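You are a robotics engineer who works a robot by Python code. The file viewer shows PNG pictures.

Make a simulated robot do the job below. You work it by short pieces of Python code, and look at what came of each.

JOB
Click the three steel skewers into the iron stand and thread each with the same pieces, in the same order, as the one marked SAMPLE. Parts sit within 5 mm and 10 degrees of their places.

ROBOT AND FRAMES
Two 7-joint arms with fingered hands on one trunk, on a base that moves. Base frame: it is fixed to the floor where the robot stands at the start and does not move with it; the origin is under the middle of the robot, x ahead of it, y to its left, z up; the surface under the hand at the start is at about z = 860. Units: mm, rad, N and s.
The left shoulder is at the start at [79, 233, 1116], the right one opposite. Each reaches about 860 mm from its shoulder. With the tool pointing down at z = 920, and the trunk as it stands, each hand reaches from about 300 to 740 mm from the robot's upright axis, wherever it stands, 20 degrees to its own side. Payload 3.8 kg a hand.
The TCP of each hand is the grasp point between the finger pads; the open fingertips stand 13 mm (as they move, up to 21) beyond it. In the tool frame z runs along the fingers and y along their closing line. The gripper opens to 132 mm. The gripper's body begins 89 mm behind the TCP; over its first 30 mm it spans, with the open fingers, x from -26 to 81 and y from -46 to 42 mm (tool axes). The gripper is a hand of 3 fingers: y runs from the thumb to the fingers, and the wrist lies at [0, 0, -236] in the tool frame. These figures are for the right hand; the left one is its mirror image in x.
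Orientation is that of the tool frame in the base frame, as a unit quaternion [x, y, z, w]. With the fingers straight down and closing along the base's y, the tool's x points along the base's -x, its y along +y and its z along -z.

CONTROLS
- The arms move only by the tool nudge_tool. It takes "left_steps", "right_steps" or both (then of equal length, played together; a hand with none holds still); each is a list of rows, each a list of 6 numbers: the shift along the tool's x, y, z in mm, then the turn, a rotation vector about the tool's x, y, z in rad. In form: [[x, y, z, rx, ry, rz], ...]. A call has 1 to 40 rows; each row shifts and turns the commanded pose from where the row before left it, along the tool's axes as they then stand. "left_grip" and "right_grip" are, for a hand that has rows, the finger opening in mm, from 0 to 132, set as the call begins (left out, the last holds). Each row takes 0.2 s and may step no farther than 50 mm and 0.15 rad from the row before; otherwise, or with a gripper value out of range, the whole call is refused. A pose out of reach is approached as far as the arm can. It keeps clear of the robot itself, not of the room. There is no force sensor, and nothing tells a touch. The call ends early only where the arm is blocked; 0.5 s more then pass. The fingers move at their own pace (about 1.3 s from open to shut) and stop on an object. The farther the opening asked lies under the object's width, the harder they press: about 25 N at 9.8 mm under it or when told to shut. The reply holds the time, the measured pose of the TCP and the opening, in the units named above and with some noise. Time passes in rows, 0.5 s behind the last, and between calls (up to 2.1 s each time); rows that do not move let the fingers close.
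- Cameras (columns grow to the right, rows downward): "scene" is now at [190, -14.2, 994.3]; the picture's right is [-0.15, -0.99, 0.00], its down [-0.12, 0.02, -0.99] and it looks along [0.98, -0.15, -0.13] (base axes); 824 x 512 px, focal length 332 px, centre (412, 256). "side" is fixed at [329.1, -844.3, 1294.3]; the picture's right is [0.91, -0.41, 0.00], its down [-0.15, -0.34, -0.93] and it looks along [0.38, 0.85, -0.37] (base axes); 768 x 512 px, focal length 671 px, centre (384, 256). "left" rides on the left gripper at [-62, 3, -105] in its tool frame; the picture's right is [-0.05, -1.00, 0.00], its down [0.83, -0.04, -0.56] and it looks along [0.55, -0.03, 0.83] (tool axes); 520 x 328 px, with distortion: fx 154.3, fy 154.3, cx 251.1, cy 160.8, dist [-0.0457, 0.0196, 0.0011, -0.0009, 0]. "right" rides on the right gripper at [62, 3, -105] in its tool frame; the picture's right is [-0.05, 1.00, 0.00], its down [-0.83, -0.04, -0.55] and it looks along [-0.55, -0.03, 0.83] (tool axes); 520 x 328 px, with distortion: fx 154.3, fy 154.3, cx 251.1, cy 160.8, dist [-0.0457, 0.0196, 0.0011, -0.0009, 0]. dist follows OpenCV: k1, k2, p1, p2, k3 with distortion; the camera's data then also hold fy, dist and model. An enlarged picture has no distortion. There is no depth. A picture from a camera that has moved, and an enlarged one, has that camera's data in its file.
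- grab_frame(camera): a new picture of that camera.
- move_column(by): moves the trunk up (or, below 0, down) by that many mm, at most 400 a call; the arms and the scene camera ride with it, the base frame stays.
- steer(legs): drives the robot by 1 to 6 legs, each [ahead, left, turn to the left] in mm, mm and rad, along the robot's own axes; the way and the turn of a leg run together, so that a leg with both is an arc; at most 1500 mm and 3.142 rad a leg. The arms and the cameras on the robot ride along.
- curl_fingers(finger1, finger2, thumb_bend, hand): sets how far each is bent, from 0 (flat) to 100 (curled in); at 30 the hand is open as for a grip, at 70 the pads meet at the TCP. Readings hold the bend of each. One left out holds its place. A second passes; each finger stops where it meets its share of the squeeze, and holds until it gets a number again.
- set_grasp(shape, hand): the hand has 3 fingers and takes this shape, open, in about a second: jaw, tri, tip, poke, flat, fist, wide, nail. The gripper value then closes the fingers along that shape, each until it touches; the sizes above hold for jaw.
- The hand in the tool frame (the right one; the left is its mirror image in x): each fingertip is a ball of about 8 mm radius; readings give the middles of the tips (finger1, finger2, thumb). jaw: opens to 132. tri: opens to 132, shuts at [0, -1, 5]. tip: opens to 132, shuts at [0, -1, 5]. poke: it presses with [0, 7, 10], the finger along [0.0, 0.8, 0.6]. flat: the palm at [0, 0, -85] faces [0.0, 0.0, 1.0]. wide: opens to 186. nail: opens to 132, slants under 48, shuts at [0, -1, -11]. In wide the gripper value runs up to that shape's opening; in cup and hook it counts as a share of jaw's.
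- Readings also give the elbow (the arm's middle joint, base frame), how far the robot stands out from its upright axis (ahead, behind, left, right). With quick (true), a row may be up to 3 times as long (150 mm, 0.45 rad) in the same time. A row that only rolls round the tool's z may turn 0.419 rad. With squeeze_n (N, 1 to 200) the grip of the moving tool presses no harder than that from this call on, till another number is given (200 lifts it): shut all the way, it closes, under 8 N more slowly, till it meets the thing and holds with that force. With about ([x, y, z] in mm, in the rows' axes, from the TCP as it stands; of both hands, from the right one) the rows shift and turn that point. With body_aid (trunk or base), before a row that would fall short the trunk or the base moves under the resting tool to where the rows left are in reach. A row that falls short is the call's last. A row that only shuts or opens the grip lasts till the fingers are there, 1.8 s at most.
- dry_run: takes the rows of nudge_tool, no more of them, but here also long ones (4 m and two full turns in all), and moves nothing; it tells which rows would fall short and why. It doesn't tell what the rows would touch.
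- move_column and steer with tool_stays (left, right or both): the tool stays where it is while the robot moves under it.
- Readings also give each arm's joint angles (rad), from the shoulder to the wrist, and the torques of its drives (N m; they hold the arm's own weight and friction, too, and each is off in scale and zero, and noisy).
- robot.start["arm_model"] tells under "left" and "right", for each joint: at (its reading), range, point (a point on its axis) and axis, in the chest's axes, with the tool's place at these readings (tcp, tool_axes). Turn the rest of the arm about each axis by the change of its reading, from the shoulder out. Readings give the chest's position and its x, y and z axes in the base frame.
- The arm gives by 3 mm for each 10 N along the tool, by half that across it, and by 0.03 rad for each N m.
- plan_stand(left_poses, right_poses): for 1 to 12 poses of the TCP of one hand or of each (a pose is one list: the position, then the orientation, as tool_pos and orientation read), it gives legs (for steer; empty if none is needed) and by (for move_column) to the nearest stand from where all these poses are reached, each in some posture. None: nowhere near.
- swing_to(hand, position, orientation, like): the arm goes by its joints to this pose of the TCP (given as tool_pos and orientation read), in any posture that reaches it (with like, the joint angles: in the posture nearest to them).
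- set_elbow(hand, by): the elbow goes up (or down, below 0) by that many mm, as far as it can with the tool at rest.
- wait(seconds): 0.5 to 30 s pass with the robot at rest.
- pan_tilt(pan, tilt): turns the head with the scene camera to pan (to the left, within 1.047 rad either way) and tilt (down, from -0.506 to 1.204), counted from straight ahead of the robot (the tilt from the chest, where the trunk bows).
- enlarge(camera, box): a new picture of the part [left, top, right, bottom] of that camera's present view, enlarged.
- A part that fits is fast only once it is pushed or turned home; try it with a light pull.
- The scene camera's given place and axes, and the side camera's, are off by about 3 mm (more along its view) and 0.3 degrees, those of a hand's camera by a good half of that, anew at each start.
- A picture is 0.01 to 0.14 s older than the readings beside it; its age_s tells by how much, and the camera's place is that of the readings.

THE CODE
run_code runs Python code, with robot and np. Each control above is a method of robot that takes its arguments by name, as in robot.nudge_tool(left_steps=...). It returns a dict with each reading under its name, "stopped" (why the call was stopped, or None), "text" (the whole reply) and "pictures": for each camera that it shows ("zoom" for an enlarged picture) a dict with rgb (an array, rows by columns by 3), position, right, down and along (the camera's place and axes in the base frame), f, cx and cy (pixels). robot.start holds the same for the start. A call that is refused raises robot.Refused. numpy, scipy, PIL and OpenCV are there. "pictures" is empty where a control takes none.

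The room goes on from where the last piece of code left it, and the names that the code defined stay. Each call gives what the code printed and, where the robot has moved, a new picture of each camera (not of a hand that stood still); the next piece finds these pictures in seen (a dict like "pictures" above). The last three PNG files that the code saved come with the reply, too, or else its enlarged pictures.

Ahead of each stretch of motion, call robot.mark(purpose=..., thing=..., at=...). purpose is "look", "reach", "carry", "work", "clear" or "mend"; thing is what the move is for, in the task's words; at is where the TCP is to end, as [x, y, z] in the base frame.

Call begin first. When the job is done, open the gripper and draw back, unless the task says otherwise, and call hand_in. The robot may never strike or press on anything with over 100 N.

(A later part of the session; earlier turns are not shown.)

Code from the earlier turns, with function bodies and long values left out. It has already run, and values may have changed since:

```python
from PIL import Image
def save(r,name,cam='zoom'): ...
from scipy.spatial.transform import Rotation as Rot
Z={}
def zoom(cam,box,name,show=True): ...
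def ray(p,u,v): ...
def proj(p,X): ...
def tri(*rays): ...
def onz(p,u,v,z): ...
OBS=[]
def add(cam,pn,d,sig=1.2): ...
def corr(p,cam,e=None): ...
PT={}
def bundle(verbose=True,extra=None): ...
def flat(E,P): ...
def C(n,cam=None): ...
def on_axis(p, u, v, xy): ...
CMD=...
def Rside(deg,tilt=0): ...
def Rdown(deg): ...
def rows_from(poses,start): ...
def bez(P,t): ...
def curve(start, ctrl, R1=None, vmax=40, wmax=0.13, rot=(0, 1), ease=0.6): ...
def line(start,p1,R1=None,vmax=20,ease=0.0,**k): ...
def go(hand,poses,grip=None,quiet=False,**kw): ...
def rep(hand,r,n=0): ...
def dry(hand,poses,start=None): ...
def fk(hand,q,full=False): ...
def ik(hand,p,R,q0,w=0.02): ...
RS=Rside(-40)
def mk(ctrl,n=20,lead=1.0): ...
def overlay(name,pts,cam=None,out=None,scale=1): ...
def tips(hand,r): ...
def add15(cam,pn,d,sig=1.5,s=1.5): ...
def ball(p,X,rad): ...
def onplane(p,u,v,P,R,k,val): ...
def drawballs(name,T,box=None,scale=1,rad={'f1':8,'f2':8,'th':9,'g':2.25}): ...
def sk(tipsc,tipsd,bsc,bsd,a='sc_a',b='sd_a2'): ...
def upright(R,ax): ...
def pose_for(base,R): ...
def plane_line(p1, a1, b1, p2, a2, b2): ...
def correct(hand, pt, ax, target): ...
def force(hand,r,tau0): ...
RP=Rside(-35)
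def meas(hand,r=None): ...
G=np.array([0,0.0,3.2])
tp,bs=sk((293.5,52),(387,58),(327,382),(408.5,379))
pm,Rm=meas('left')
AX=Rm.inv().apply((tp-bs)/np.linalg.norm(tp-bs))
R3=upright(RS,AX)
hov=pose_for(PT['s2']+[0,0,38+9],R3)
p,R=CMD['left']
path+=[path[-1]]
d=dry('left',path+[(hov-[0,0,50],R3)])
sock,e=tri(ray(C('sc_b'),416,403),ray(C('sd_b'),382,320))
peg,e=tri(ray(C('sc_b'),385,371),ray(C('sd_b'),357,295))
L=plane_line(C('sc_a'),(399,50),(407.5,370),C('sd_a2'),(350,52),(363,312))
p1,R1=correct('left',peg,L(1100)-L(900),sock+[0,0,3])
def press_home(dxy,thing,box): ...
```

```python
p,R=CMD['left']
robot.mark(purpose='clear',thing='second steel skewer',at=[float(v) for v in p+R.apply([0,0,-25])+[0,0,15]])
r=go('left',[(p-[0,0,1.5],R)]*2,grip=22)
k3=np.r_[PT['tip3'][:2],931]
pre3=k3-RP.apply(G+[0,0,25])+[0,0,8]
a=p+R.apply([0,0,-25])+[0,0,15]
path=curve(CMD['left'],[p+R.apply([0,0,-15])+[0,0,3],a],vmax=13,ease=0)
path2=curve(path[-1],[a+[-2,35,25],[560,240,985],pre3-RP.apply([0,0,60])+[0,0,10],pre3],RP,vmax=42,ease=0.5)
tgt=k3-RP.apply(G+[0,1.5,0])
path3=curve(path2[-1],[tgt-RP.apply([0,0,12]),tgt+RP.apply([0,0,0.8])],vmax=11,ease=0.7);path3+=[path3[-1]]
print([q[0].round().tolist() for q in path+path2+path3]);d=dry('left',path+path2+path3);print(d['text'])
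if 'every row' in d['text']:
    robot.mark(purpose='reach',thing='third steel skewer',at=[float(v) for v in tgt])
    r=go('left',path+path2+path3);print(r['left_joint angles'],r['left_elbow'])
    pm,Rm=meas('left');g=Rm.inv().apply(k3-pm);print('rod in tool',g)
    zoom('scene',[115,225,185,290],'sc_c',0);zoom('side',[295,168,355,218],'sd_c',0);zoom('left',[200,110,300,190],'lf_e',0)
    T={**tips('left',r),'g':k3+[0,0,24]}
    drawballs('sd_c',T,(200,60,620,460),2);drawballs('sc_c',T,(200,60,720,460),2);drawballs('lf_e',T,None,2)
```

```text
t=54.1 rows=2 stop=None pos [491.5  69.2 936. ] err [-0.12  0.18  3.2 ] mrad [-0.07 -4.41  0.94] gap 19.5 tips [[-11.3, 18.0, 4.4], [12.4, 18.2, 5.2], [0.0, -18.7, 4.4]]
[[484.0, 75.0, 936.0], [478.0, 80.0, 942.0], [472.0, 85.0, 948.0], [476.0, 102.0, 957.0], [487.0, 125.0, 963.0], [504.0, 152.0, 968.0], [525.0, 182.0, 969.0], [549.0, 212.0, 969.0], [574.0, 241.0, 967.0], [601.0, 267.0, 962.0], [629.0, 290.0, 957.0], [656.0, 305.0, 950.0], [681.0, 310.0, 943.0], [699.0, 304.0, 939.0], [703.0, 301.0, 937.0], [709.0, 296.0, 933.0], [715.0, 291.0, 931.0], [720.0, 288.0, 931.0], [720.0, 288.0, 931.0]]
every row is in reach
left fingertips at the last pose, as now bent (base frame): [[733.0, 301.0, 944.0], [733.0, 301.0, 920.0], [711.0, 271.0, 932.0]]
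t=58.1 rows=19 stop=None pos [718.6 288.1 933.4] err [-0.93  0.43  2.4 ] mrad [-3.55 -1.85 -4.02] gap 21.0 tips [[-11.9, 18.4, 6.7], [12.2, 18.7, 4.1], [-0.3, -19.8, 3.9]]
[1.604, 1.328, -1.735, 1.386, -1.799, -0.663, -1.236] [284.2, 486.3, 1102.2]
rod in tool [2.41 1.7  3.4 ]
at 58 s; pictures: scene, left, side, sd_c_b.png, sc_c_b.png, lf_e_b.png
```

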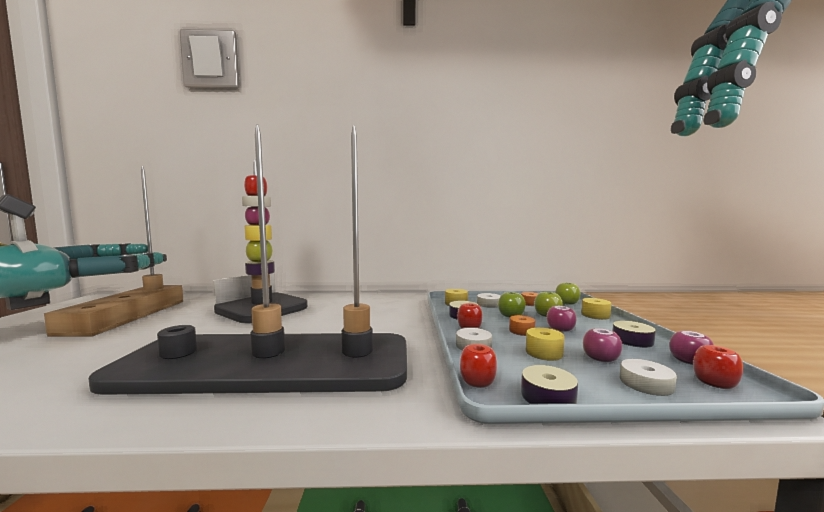

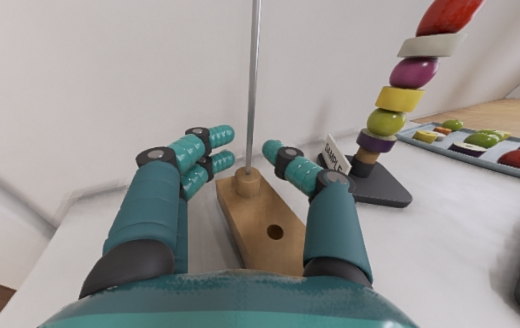

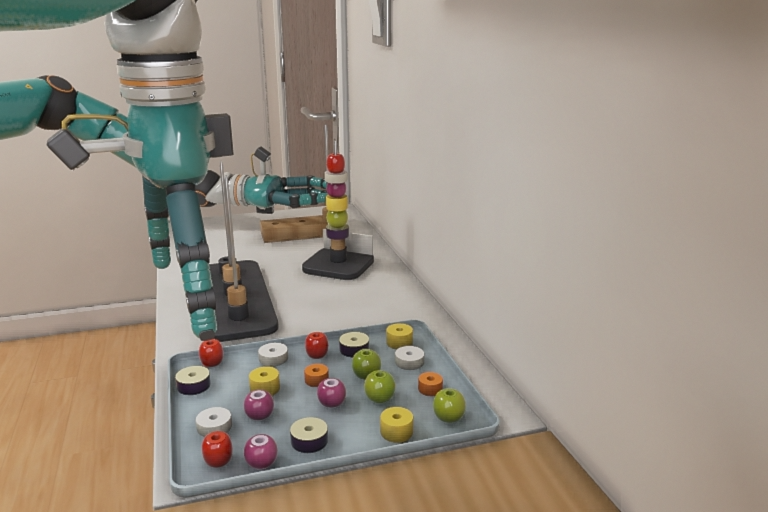

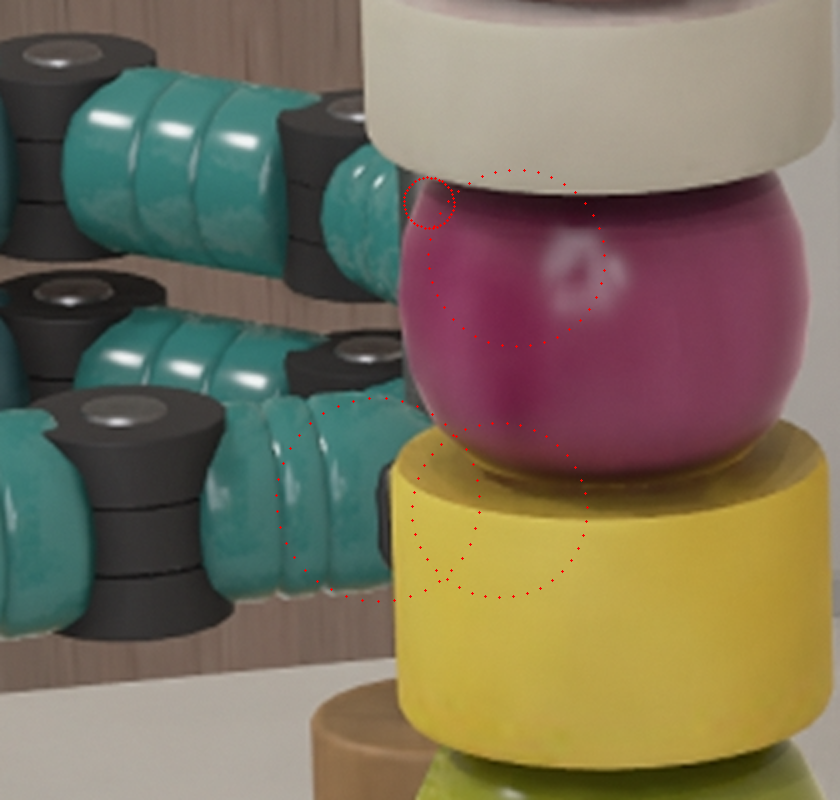

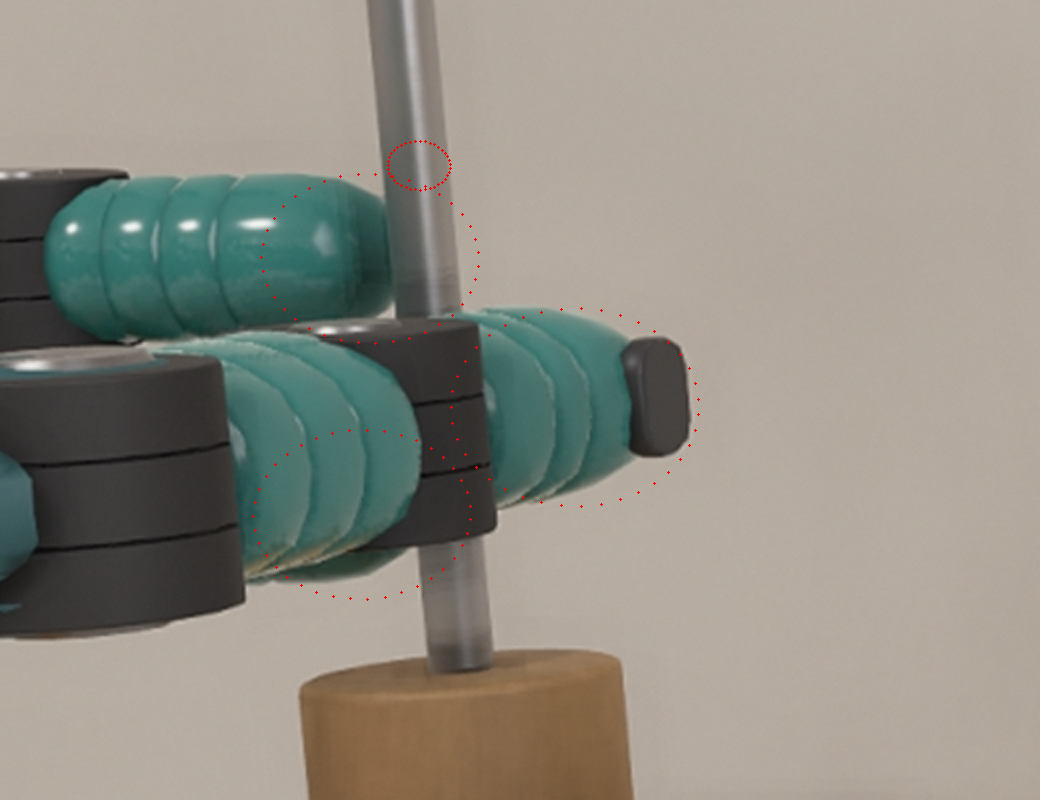

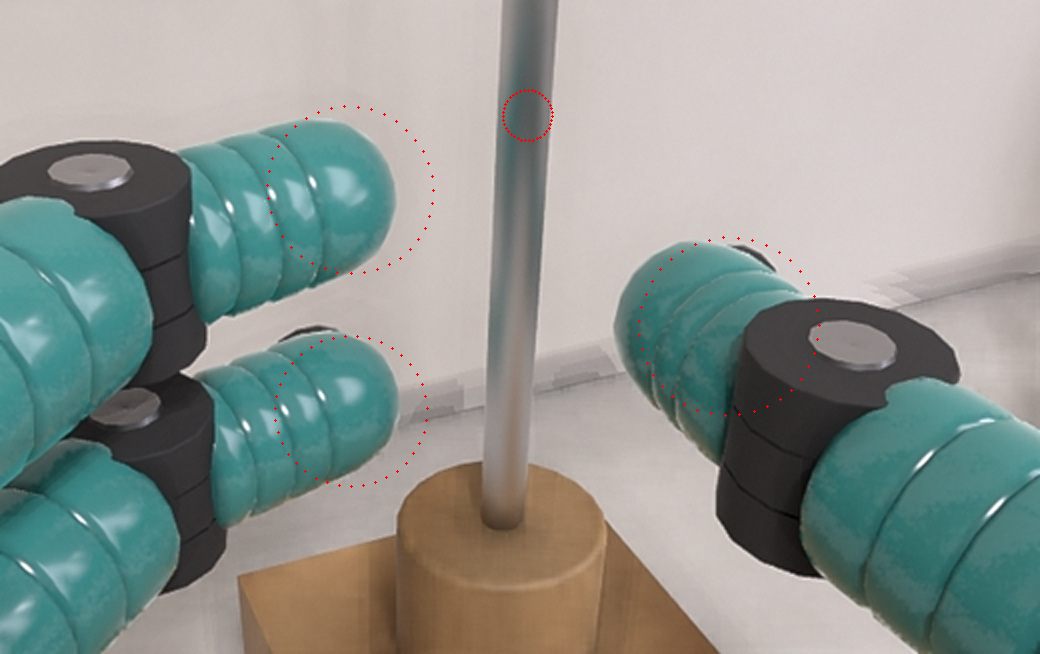

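```python
MOUNT={}
for h in('left','right'):
    p=robot.start['pictures'][h];Rt=Rot.from_quat(robot.start[h+'_orientation']).as_matrix();Rc=np.array([p['right'],p['down'],p['along']]).T
    MOUNT[h]=(Rt.T@(p['position']-np.array(robot.start[h+'_tool_pos'])),Rt.T@Rc)
print(MOUNT)
def toolnow(h):
    p=robot.enlarge(camera=h,box=[200,110,300,190])['pictures']['zoom'];Rc=np.array([p['right'],p['down'],p['along']]).T
    R=Rot.from_matrix(Rc@MOUNT[h][1].T);return p['position']-R.apply(MOUNT[h][0]),R
pm,Rm=toolnow('left');g=Rm.inv().apply(k3-pm);print(pm,g)
p,R=CMD['left'];p2=p+R.apply([0,0,np.clip(g[2]-3.4,-1.5,1.5)])
r=go('left',[(p2,R)]*7,grip=1.0,squeeze_n=7)
pm,Rm=meas('left');print('rod in tool',Rm.inv().apply(k3-pm),r['left_bend'])
zoom('left',[200,110,300,190],'lf_e0',0)
robot.mark(purpose='carry',thing='third steel skewer',at=[500.,150.,938.])
r=go('left',line(CMD['left'],p2+[0,0,12],vmax=4.1));print(r['left_bend'])
zoom('scene',[80,130,220,320],'sc_a');zoom('side',[270,100,380,240],'sd_a2');zoom('left',[200,110,300,190],'lf_e',0)
Image.fromarray(np.hstack([Z['lf_e0']['rgb'],Z['lf_e']['rgb']])).save('cmp.png')
```

```text
{'left': (array([ -61.1,    3.2, -105.8]), array([[-0.05,  0.83,  0.55],
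       [-1.  , -0.05, -0.03],
       [ 0.  , -0.56,  0.83]])), 'right': (array([  61.29,    4.12, -105.4 ]), array([[-0.05, -0.83, -0.56],
       [ 1.  , -0.04, -0.03],
       [ 0.  , -0.56,  0.83]]))}
[720.61 288.24 935.07] [4.08 0.41 1.83]
t=59.8 rows=7 stop=None pos [718.4 289.  932.8] err [0.1  0.47 1.8 ] mrad [-4.9  -1.42 -2.67] gap 0.1 tips [[-11.6, 8.0, 6.0], [12.6, 9.9, 5.1], [0.1, -7.5, 3.9]]
rod in tool [1.81 1.08 4.08] [70.0, 70.0, 70.0]
t=60.8 rows=3 stop=None pos [718.  289.6 944. ] err [-0.3   1.07  1.  ] mrad [-3.55 -1.85 -1.32] gap 0.1 tips [[-11.6, 8.0, 6.0], [12.6, 9.9, 5.1], [-0.4, -8.5, 4.8]]
[69.0, 69.0, 70.0]
at 61 s; pictures: scene, left, side, sc_a.png, sd_a2.png, cmp.png
```

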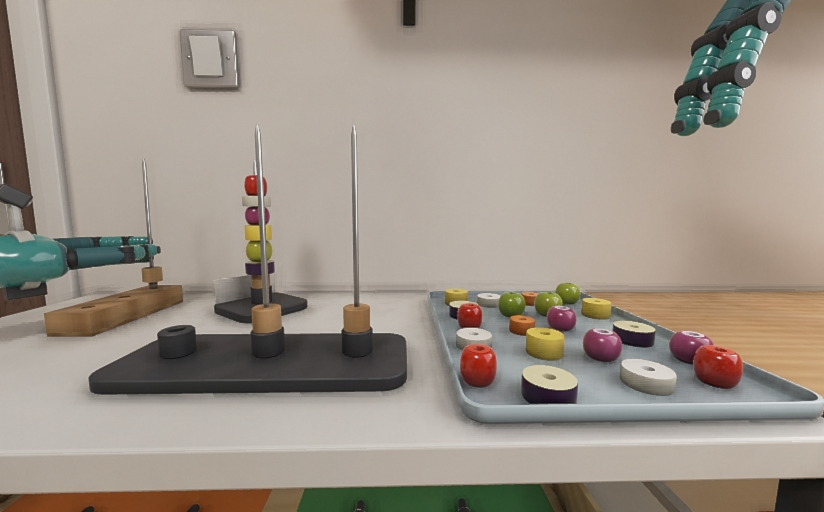

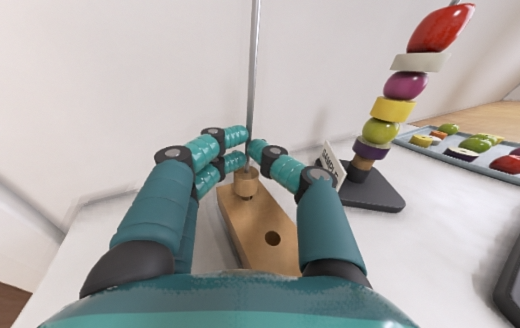

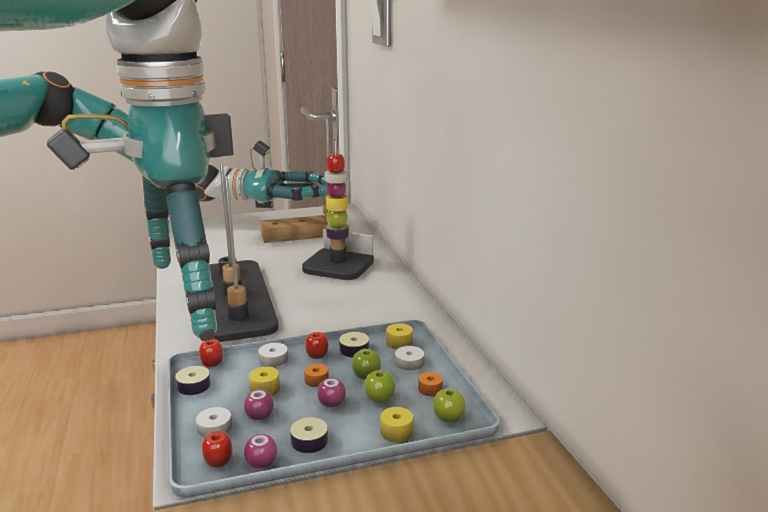

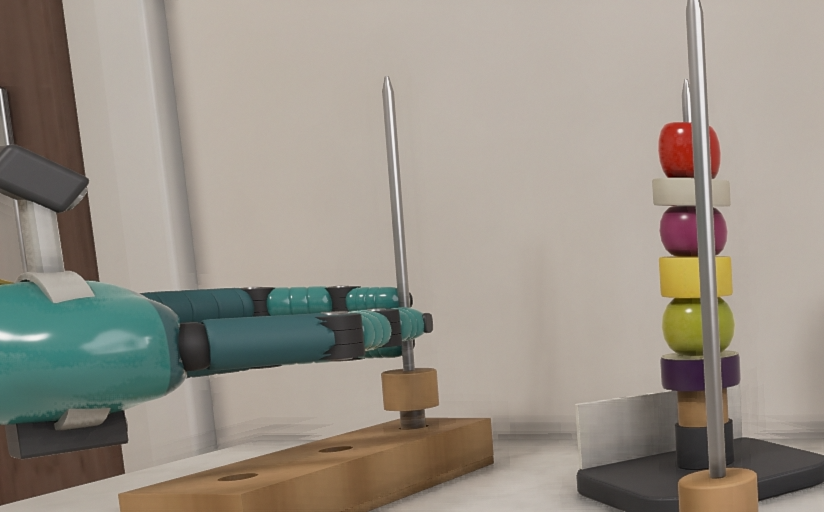

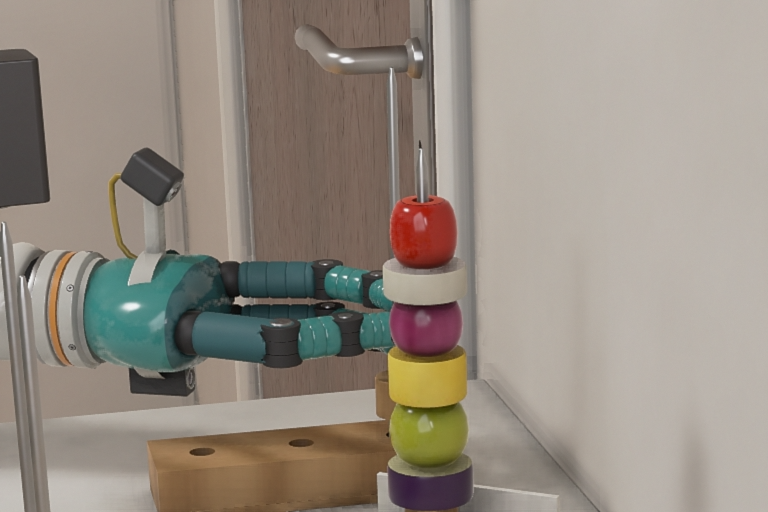

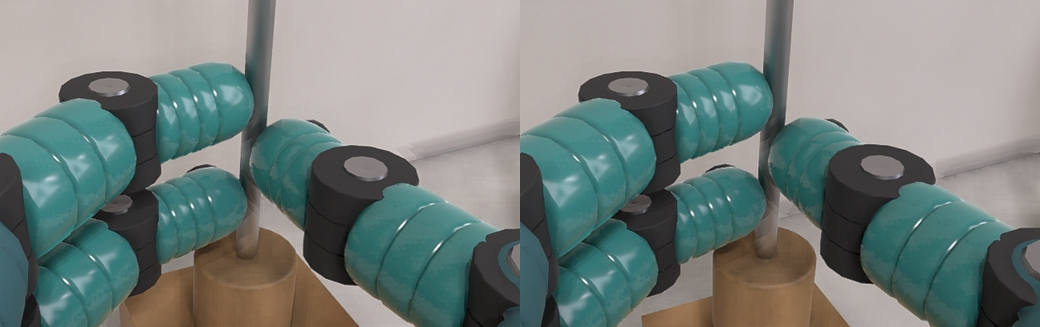

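```python
pm,Rm=meas('left')
tp=tri(ray(C('sc_a'),387,76),ray(C('sd_a2'),392,68))[0];bs=tri(ray(C('sc_a'),408.5,370),ray(C('lf_e'),246,251))[0]
AX=Rm.inv().apply((tp-bs)/np.linalg.norm(tp-bs));BS=Rm.inv().apply(bs-pm);print(tp,bs,AX*1000,BS)
R3=upright(RS,AX);hov=pose_for(PT['s1']+[0,0,40+9],R3)
p,R=CMD['left']
path=line(CMD['left'],p+[0,0,14],vmax=7.1)
path+=curve(path[-1],[p+[0,0,52],p+[-70,-15,50],hov+[35,35,30],hov],R3,vmax=30);path+=[path[-1]]
print(len(path),hov,[q[0].round().tolist() for q in path])
d=dry('left',path+[(hov-[0,0,50],R3)]);print(d['text'])
if 'every row' in d['text']:
    r=go('left',path)
    print(r['left_joint angles'],r['left_elbow'],r['chest position'])
    zoom('scene',[110,70,240,360],'sc_a');zoom('side',[170,125,300,305],'sd_a2');zoom('scene',[132,275,222,350],'sc_b',0);zoom('side',[195,215,260,285],'sd_b',0)
    Image.fromarray(np.hstack([Z['sc_b']['rgb'][:,200:650],Z['sd_b']['rgb'][:,200:600]])).save('cmp.png')
```

```text
[ 724.6   286.04 1074.88] [722.76 288.23 919.28] [-999.75   -6.53   21.35] [24.74  1.66  4.59]
16 [497.6  149.94 968.04] [[718.0, 289.0, 950.0], [718.0, 289.0, 957.0], [716.0, 288.0, 968.0], [704.0, 284.0, 978.0], [686.0, 276.0, 985.0], [665.0, 266.0, 989.0], [642.0, 254.0, 991.0], [618.0, 240.0, 991.0], [594.0, 225.0, 991.0], [572.0, 210.0, 989.0], [551.0, 194.0, 987.0], [532.0, 180.0, 983.0], [517.0, 167.0, 978.0], [505.0, 157.0, 973.0], [498.0, 150.0, 968.0], [498.0, 150.0, 968.0]]
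every row is in reach
left fingertips at the last pose, as now bent (base frame): [[507.0, 153.0, 931.0], [507.0, 154.0, 907.0], [496.0, 141.0, 919.0]]
t=64.2 rows=16 stop=None pos [498.  150.1 970.1] err [0.4  0.16 2.06] mrad [-1.34 -1.58  2.77] gap 0.1 tips [[-11.6, 8.0, 6.0], [12.6, 9.9, 5.1], [0.2, -7.6, 3.8]]
[1.562, 1.602, -1.756, 2.393, -1.145, -0.792, -2.255] [214.8, 527.4, 1134.7] [32.5, -1.0, 1101.6]
at 64 s; pictures: scene, left, side, sc_a.png, sd_a2.png, cmp.png
```

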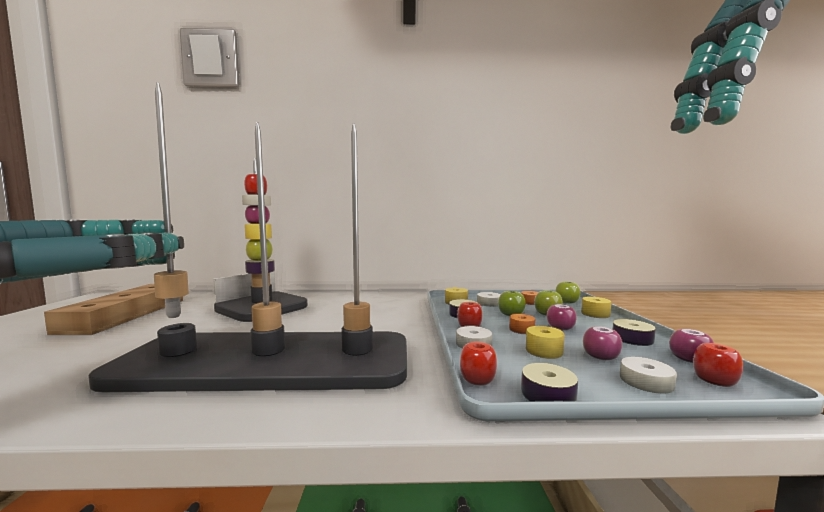

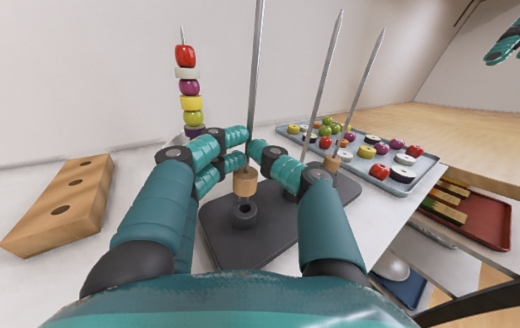

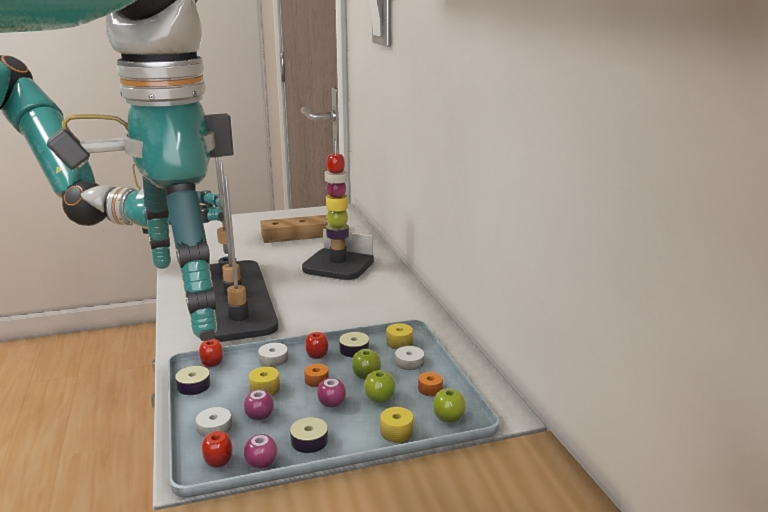

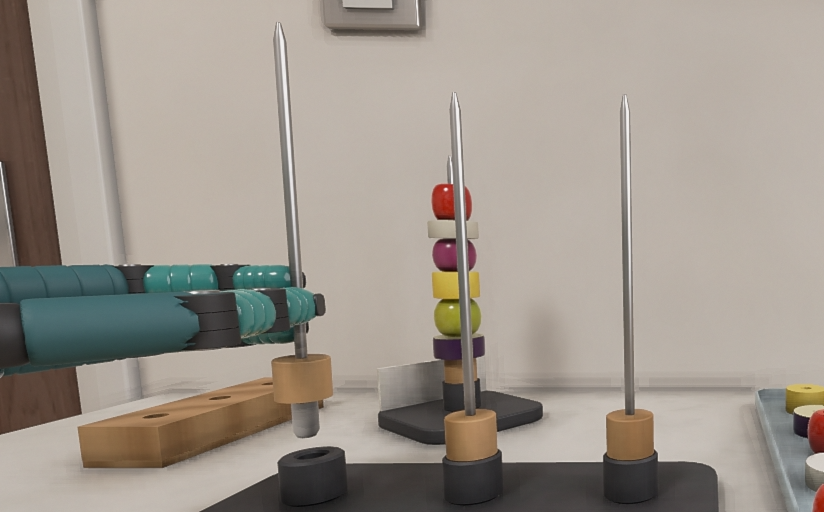

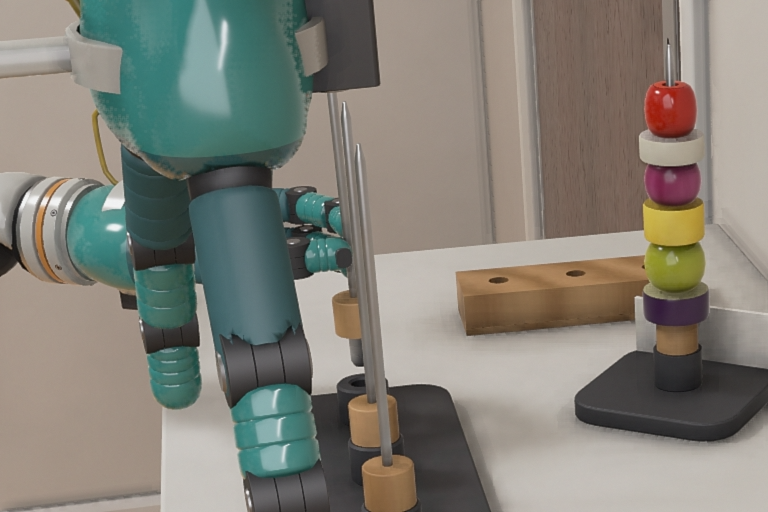

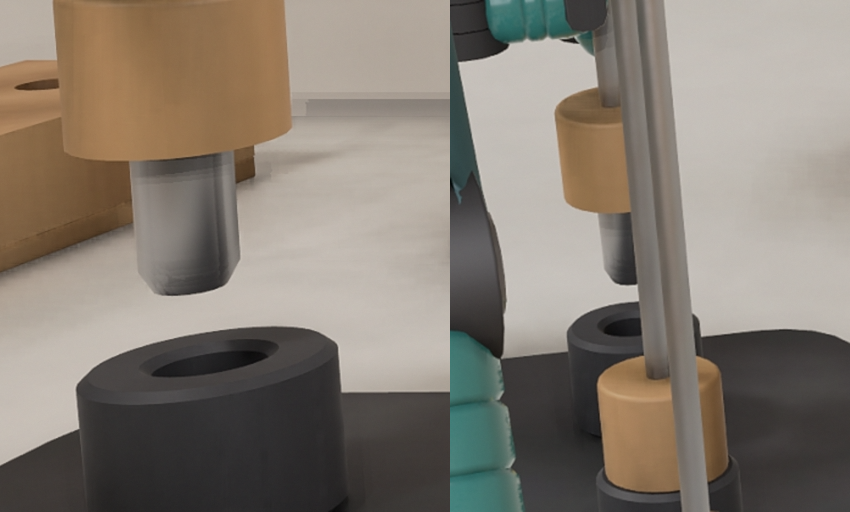

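```python
sock,e=tri(ray(C('sc_b'),408,358),ray(C('sd_b'),383.5,323));print('sock',sock,e,PT['s1'])
peg,e=tri(ray(C('sc_b'),390,287),ray(C('sd_b'),381,277));print('peg',peg,e)
L=plane_line(C('sc_a'),(279,30),(301.5,355),C('sd_a2'),(333,96),(354,292))
print(L(1090),L(940),L(905))
p1,R1=correct('left',peg,L(1100)-L(900),sock+[0,0,3])
r=go('left',line(CMD['left'],p1,R1,vmax=4.5)+[(p1,R1)])
zoom('scene',[132,275,222,350],'sc_b',0);zoom('side',[195,215,260,285],'sd_b',0);zoom('left',[215,165,280,240],'lf_b')
Image.fromarray(np.hstack([Z['sc_b']['rgb'][:,200:650],Z['sd_b']['rgb'][:,200:600]])).save('cmp.png')
```

```text
sock [502.79 148.22 894.62] [0.07211706108043502, 0.07211706108037044] [502.48 147.8  894.4 ]
peg [503.54 150.08 904.23] [0.2836229290685829, 0.2836229290685321]
[ 501.55  145.92 1090.  ] [503.23 149.13 940.  ] [503.63 149.88 905.  ]
t=64.9 rows=3 stop=None pos [496.7 150.3 962.9] err [-0.86  0.85  1.41] mrad [-5.11  0.87  2.03] gap 0.1 tips [[-11.6, 8.0, 6.0], [12.6, 9.9, 5.1], [0.2, -7.6, 3.8]]
at 65 s; pictures: scene, left, side, lf_b.png, cmp.png
```

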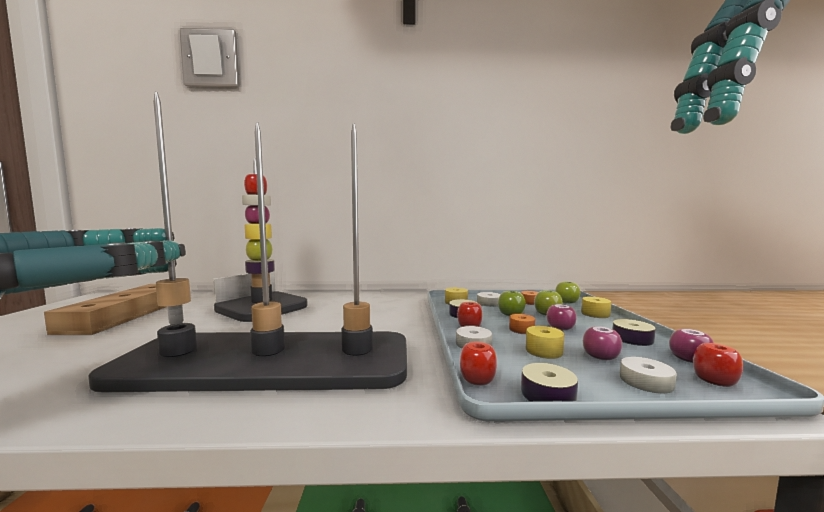

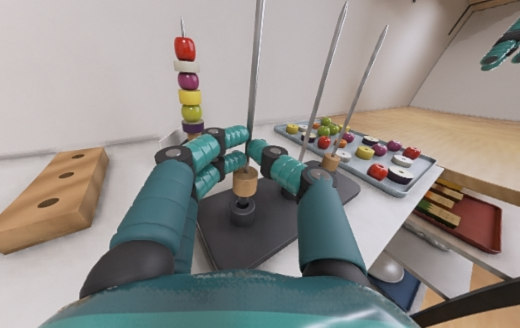

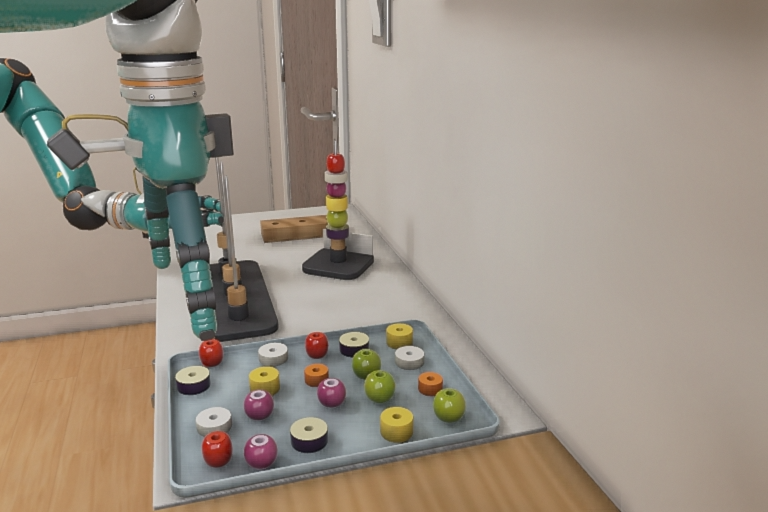

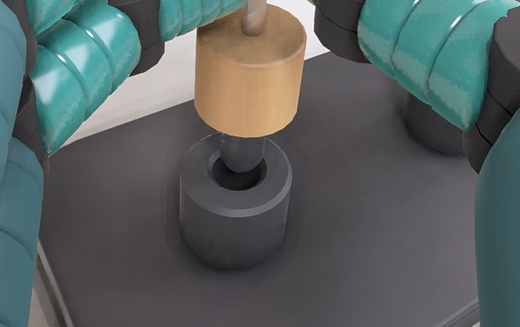

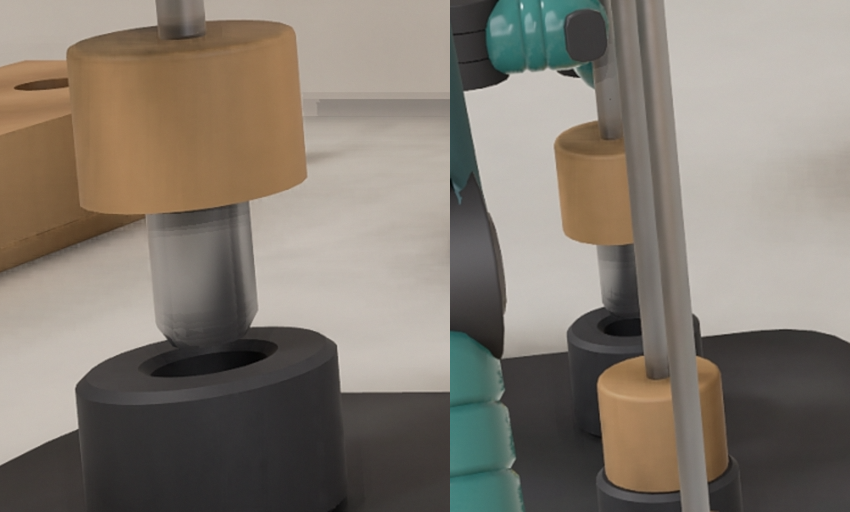

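```python
press_home([1.1,-0.4],'third steel skewer',[195,215,260,285])
zoom('scene',[122,255,232,355],'sc_b');zoom('left',[200,110,300,230],'lf_b')
```

```text
t=66.9 rows=8 stop=None pos [496.9 151.5 931.5] err [-1.76  2.45 11.5 ] mrad [-11.15 -24.01   2.52] gap 0.1 tips [[-11.6, 8.0, 6.0], [12.6, 9.9, 5.1], [0.6, -6.7, 3.9]]
[0.63, 2.25, -2.91, 1.26, 0.96, 4.46, 0.05] [70.0, 70.0, 70.0]
t=67.8 rows=3 stop=None pos [496.4 150.9 934.3] err [-2.26  1.85 -0.7 ] mrad [-1.48  2.56  1.99] gap 0.1 tips [[-11.6, 8.0, 6.0], [12.6, 9.9, 5.1], [0.6, -6.7, 3.9]]
[9.96, 5.96, 8.58, 3.25, -0.36, -1.41, -0.05] [70.0, 69.0, 70.0]
at 68 s; pictures: scene, left, side, cmp.png, sc_b.png, lf_b.png
```

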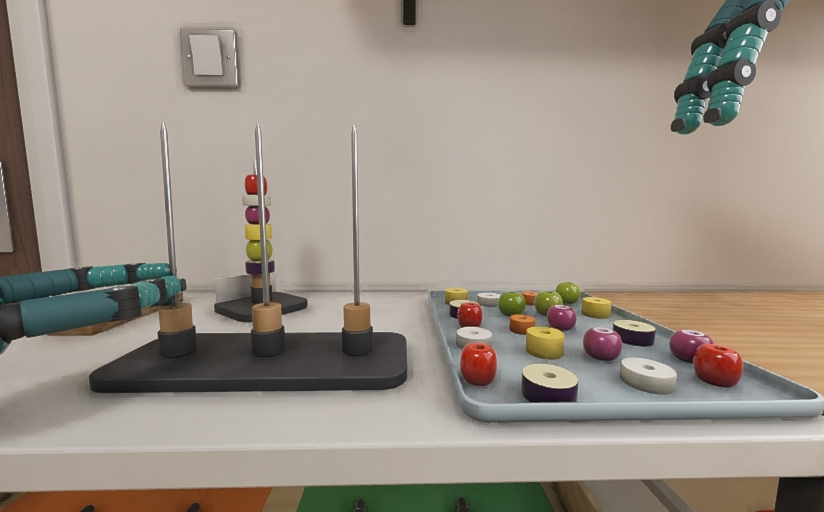

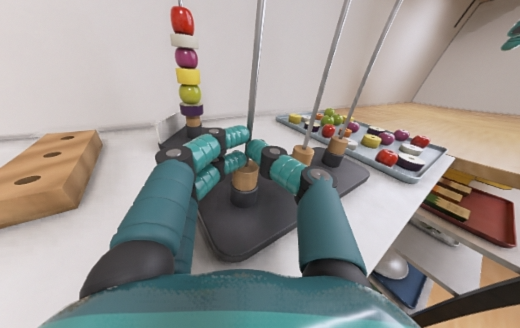

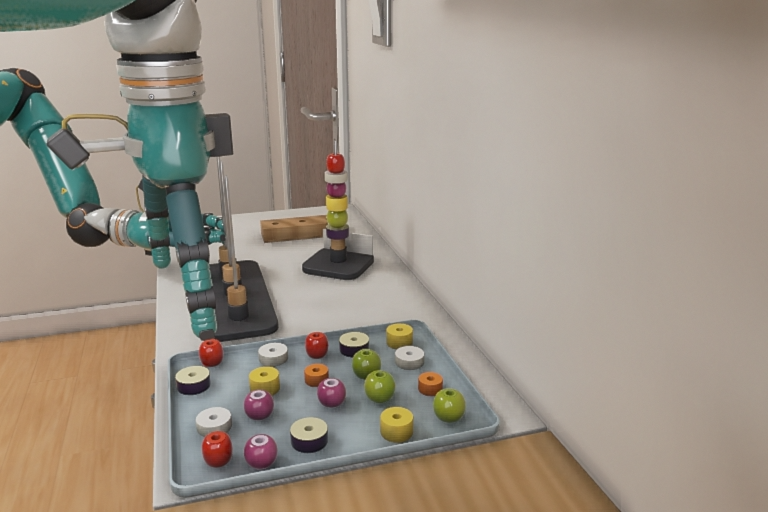

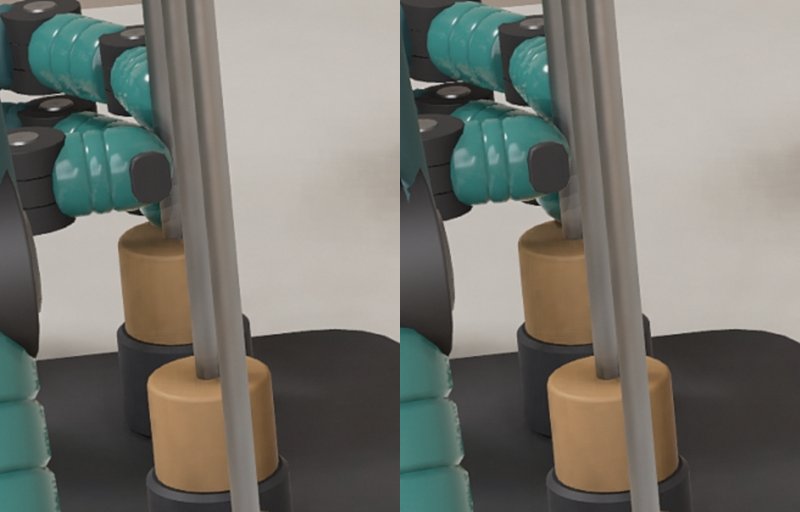

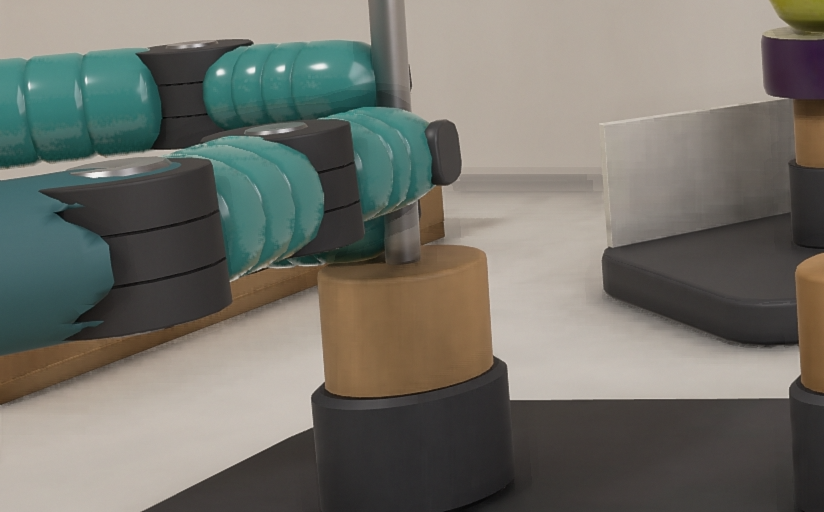

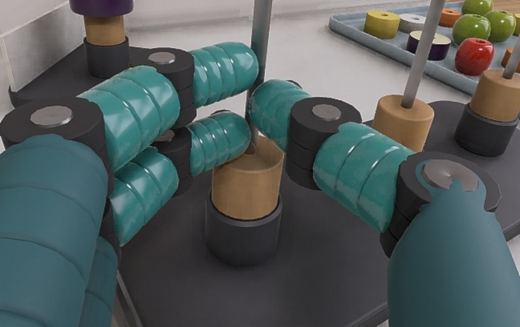

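```python
p,R=CMD['left']
park=np.array([400.,330.,1000.])
robot.mark(purpose='clear',thing='third steel skewer',at=[float(v) for v in park])
r=go('left',[(p-[0,0,1.5],R)]*2,grip=22)
zoom('left',[110,90,400,240],'lf_fing',0);rfing=r
path=curve(CMD['left'],[p+R.apply([0,0,-45])+[0,0,5],p+R.apply([0,0,-70])+[0,40,50],park],Rside(-50),vmax=35,rot=(0.2,1))
d=dry('left',path);print([q[0].round().tolist() for q in path],d['text'])
if 'every row' in d['text']:
    r=go('left',path)
    robot.mark(purpose='look',thing='room above the iron stand',at=[float(v) for v in park])
    r=robot.pan_tilt(pan=-0.154,tilt=-0.08);print(r['text'])
```

```text
t=68.7 rows=2 stop=None pos [498.  149.1 934.6] err [-0.66  0.05  1.1 ] mrad [-2.94 -1.49 -1.07] gap 11.2 tips [[-12.2, 14.7, 5.9], [12.5, 14.9, 4.9], [0.7, -15.0, 3.7]]
[[487.0, 160.0, 937.0], [473.0, 180.0, 946.0], [458.0, 205.0, 958.0], [444.0, 234.0, 971.0], [430.0, 264.0, 983.0], [417.0, 292.0, 992.0], [407.0, 315.0, 997.0], [400.0, 330.0, 1000.0]] every row is in reach
left fingertips at the last pose, as now bent (base frame): [[416.0, 339.0, 1013.0], [416.0, 339.0, 989.0], [389.0, 317.0, 1001.0]]
t=70.9 rows=8 stop=None pos [ 399.7  331.5 1000.9] err [-0.3  1.5  0.9] mrad [-1.97  2.48 -0.85] gap 21.9 tips [[-12.0, 18.4, 4.8], [11.4, 18.4, 4.6], [0.8, -19.3, 4.1]]
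time: 71.9
left_tool_pos: [399.8, 331.1, 1001.0]
left_orientation: [0.299, 0.64, -0.3, 0.641]
left_finger_gap: 21.9
left_shape: jaw
left_bend: [63.0, 63.0, 63.0]
left_fingertips: [[-12.0, 18.4, 4.8], [11.4, 18.4, 4.6], [0.8, -19.3, 4.1]]
left_joint angles: [1.382, 2.196, -1.791, 2.189, -2.311, -0.99, -1.1]
left_joint torques: [2.69, 7.58, 5.45, 0.46, 0.24, -1.17, -0.01]
left_elbow: [47.1, 536.6, 1222.9]
right_tool_pos: [387.7, -317.8, 1066.0]
right_orientation: [-0.001, 1.0, 0.0, 0.0]
right_finger_gap: 132.0
right_shape: jaw
right_bend: [30.0, 30.0, 30.0]
right_fingertips: [[11.9, 74.0, 4.6], [-11.7, 74.4, 4.8], [0.1, -74.5, 4.1]]
right_joint angles: [0.183, 2.232, 0.562, 1.939, 2.239, -1.559, -0.89]
right_joint torques: [4.55, 7.25, 4.97, -2.53, 0.01, -0.01, -0.01]
right_elbow: [143.7, -486.6, 1287.3]
trunk travel left (down, up): [-400.0, 82.0]
robot x, y, heading: [-0.8, 1.9, -0.001]
stands out: [439.0, 280.0, 603.0, 567.0]
chest position: [33.4, -0.4, 1100.4]
chest axes: [[0.915, 0.0, -0.4034], [0.0, 1.0, 0.0], [0.4034, 0.0, 0.915]]
head pan, tilt: [-0.154, 0.002]
cut short: leg 1
at 72 s; pictures: scene, left, side, 225_zoom.png
```

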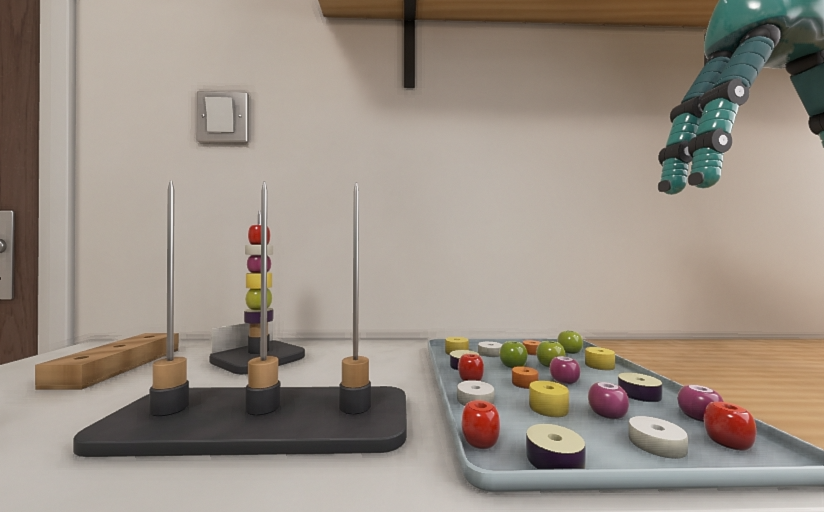

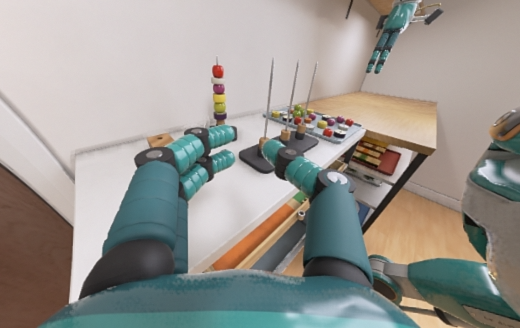

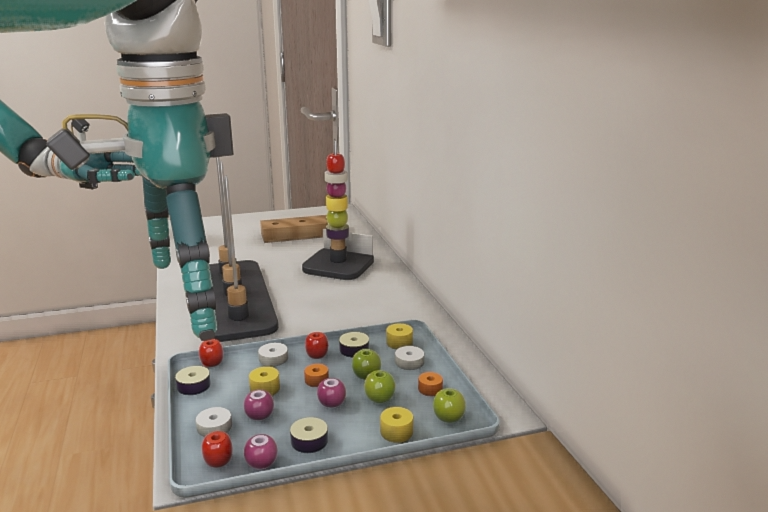

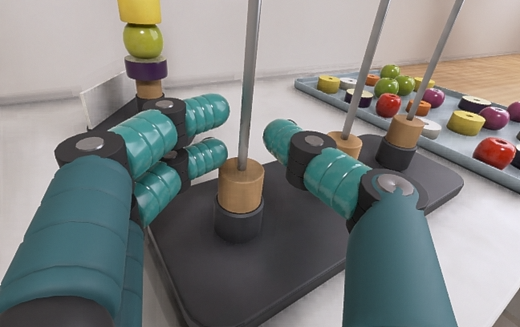

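```python
zoom('scene',[160,165,370,290],'sc_tips');zoom('side',[200,148,255,188],'sd_tips');zoom('left',[250,45,335,100],'lf_tips')
zoom('scene',[140,335,385,425],'sc_base',0)
pm,Rm=toolnow('left')
lp=corr(seen['left'],'left') if 'left' in seen else None
p=C('lf_fing');pf=np.array(p['position'])
Rc=np.array([Z['lf_fing'][k] for k in('right','down','along')]).T;Rf=Rot.from_matrix(Rc@MOUNT['left'][1].T);Pf=Z['lf_fing']['position']-Rf.apply(MOUNT['left'][0])
for n,q,x in [('fDIP',(165,105),-23),('fPIP',(88,143),-24),('tDIP',(313,139),-11.5),('tPIP',(391,185),-12.5)]:
    print(n,onplane(p,*q,Pf,Rf,0,x))
print('shelf',[on_axis(corr(seen['scene'],'scene'),*q,np.array([770,-100.])) for q in[(410,20),(410,88)]])
```

```text
fDIP [-23.    30.06 -23.14]
fPIP [-24.    41.53 -50.88]
tDIP [-11.5  -22.84 -21.25]
tPIP [-12.5  -40.46 -48.01]
shelf [(np.float64(1426.5), np.float64(1.15)), (np.float64(1305.3), np.float64(1.47))]
at 72 s; pictures: sc_tips.png, sd_tips.png, lf_tips.png
```

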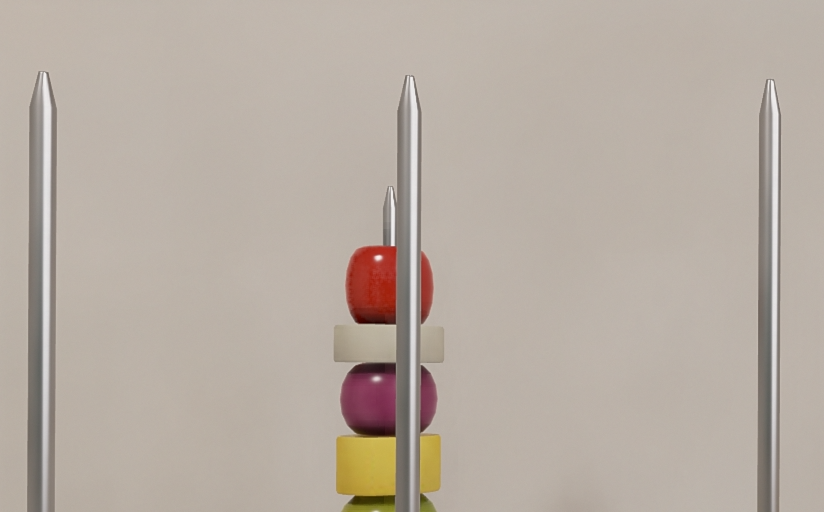

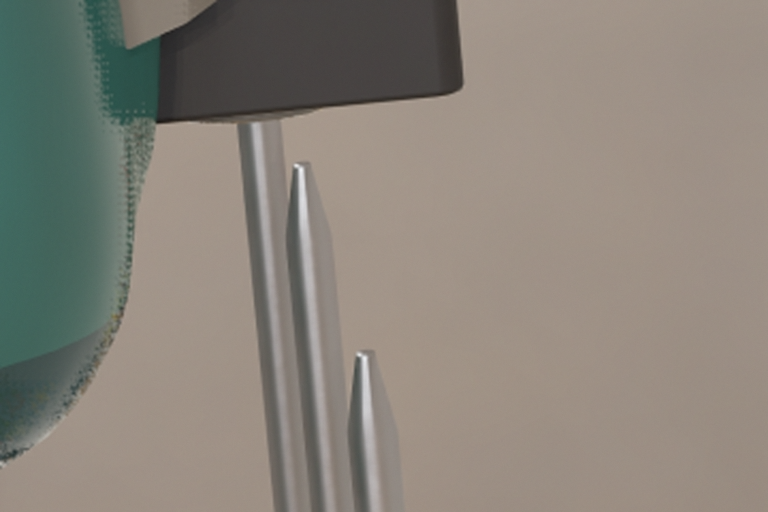

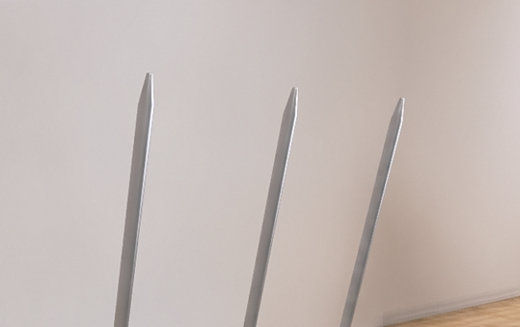

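```python
add('scene','sc_tips',dict(T1=(42.5,71),T2=(409.5,75),T3=(770,79)))
add('side','sd_tips',dict(T2=(302,163),T3=(365,352)),2)
add('left','lf_tips',dict(T1=(150,73),T2=(295,87),T3=(402,97)),2)
for n in('T1','T2','T3'): print(n,tri(*[ray(corr(Z[o[1]],o[0]),*o[3]) for o in OBS if o[2]==n]))
zoom('side',[70,145,150,200],'sd_lh');zoom('left',[110,90,400,240],'lf_fing');zoom('scene',[640,10,824,200],'sc_rh')
```

```text
T1 (array([ 502.97,  148.13, 1069.97]), [1.01703384300655, 1.0170338430065482])
T2 (array([ 493.62,   68.81, 1070.3 ]), [0.7382901542601812, 0.8120152317549348, 1.4856871429249674])
T3 (array([ 483.77,  -10.83, 1070.18]), [0.7652642633530071, 0.7933821787898608, 1.4562822038651302])
at 72 s; pictures: sd_lh.png, lf_fing.png, sc_rh.png
```

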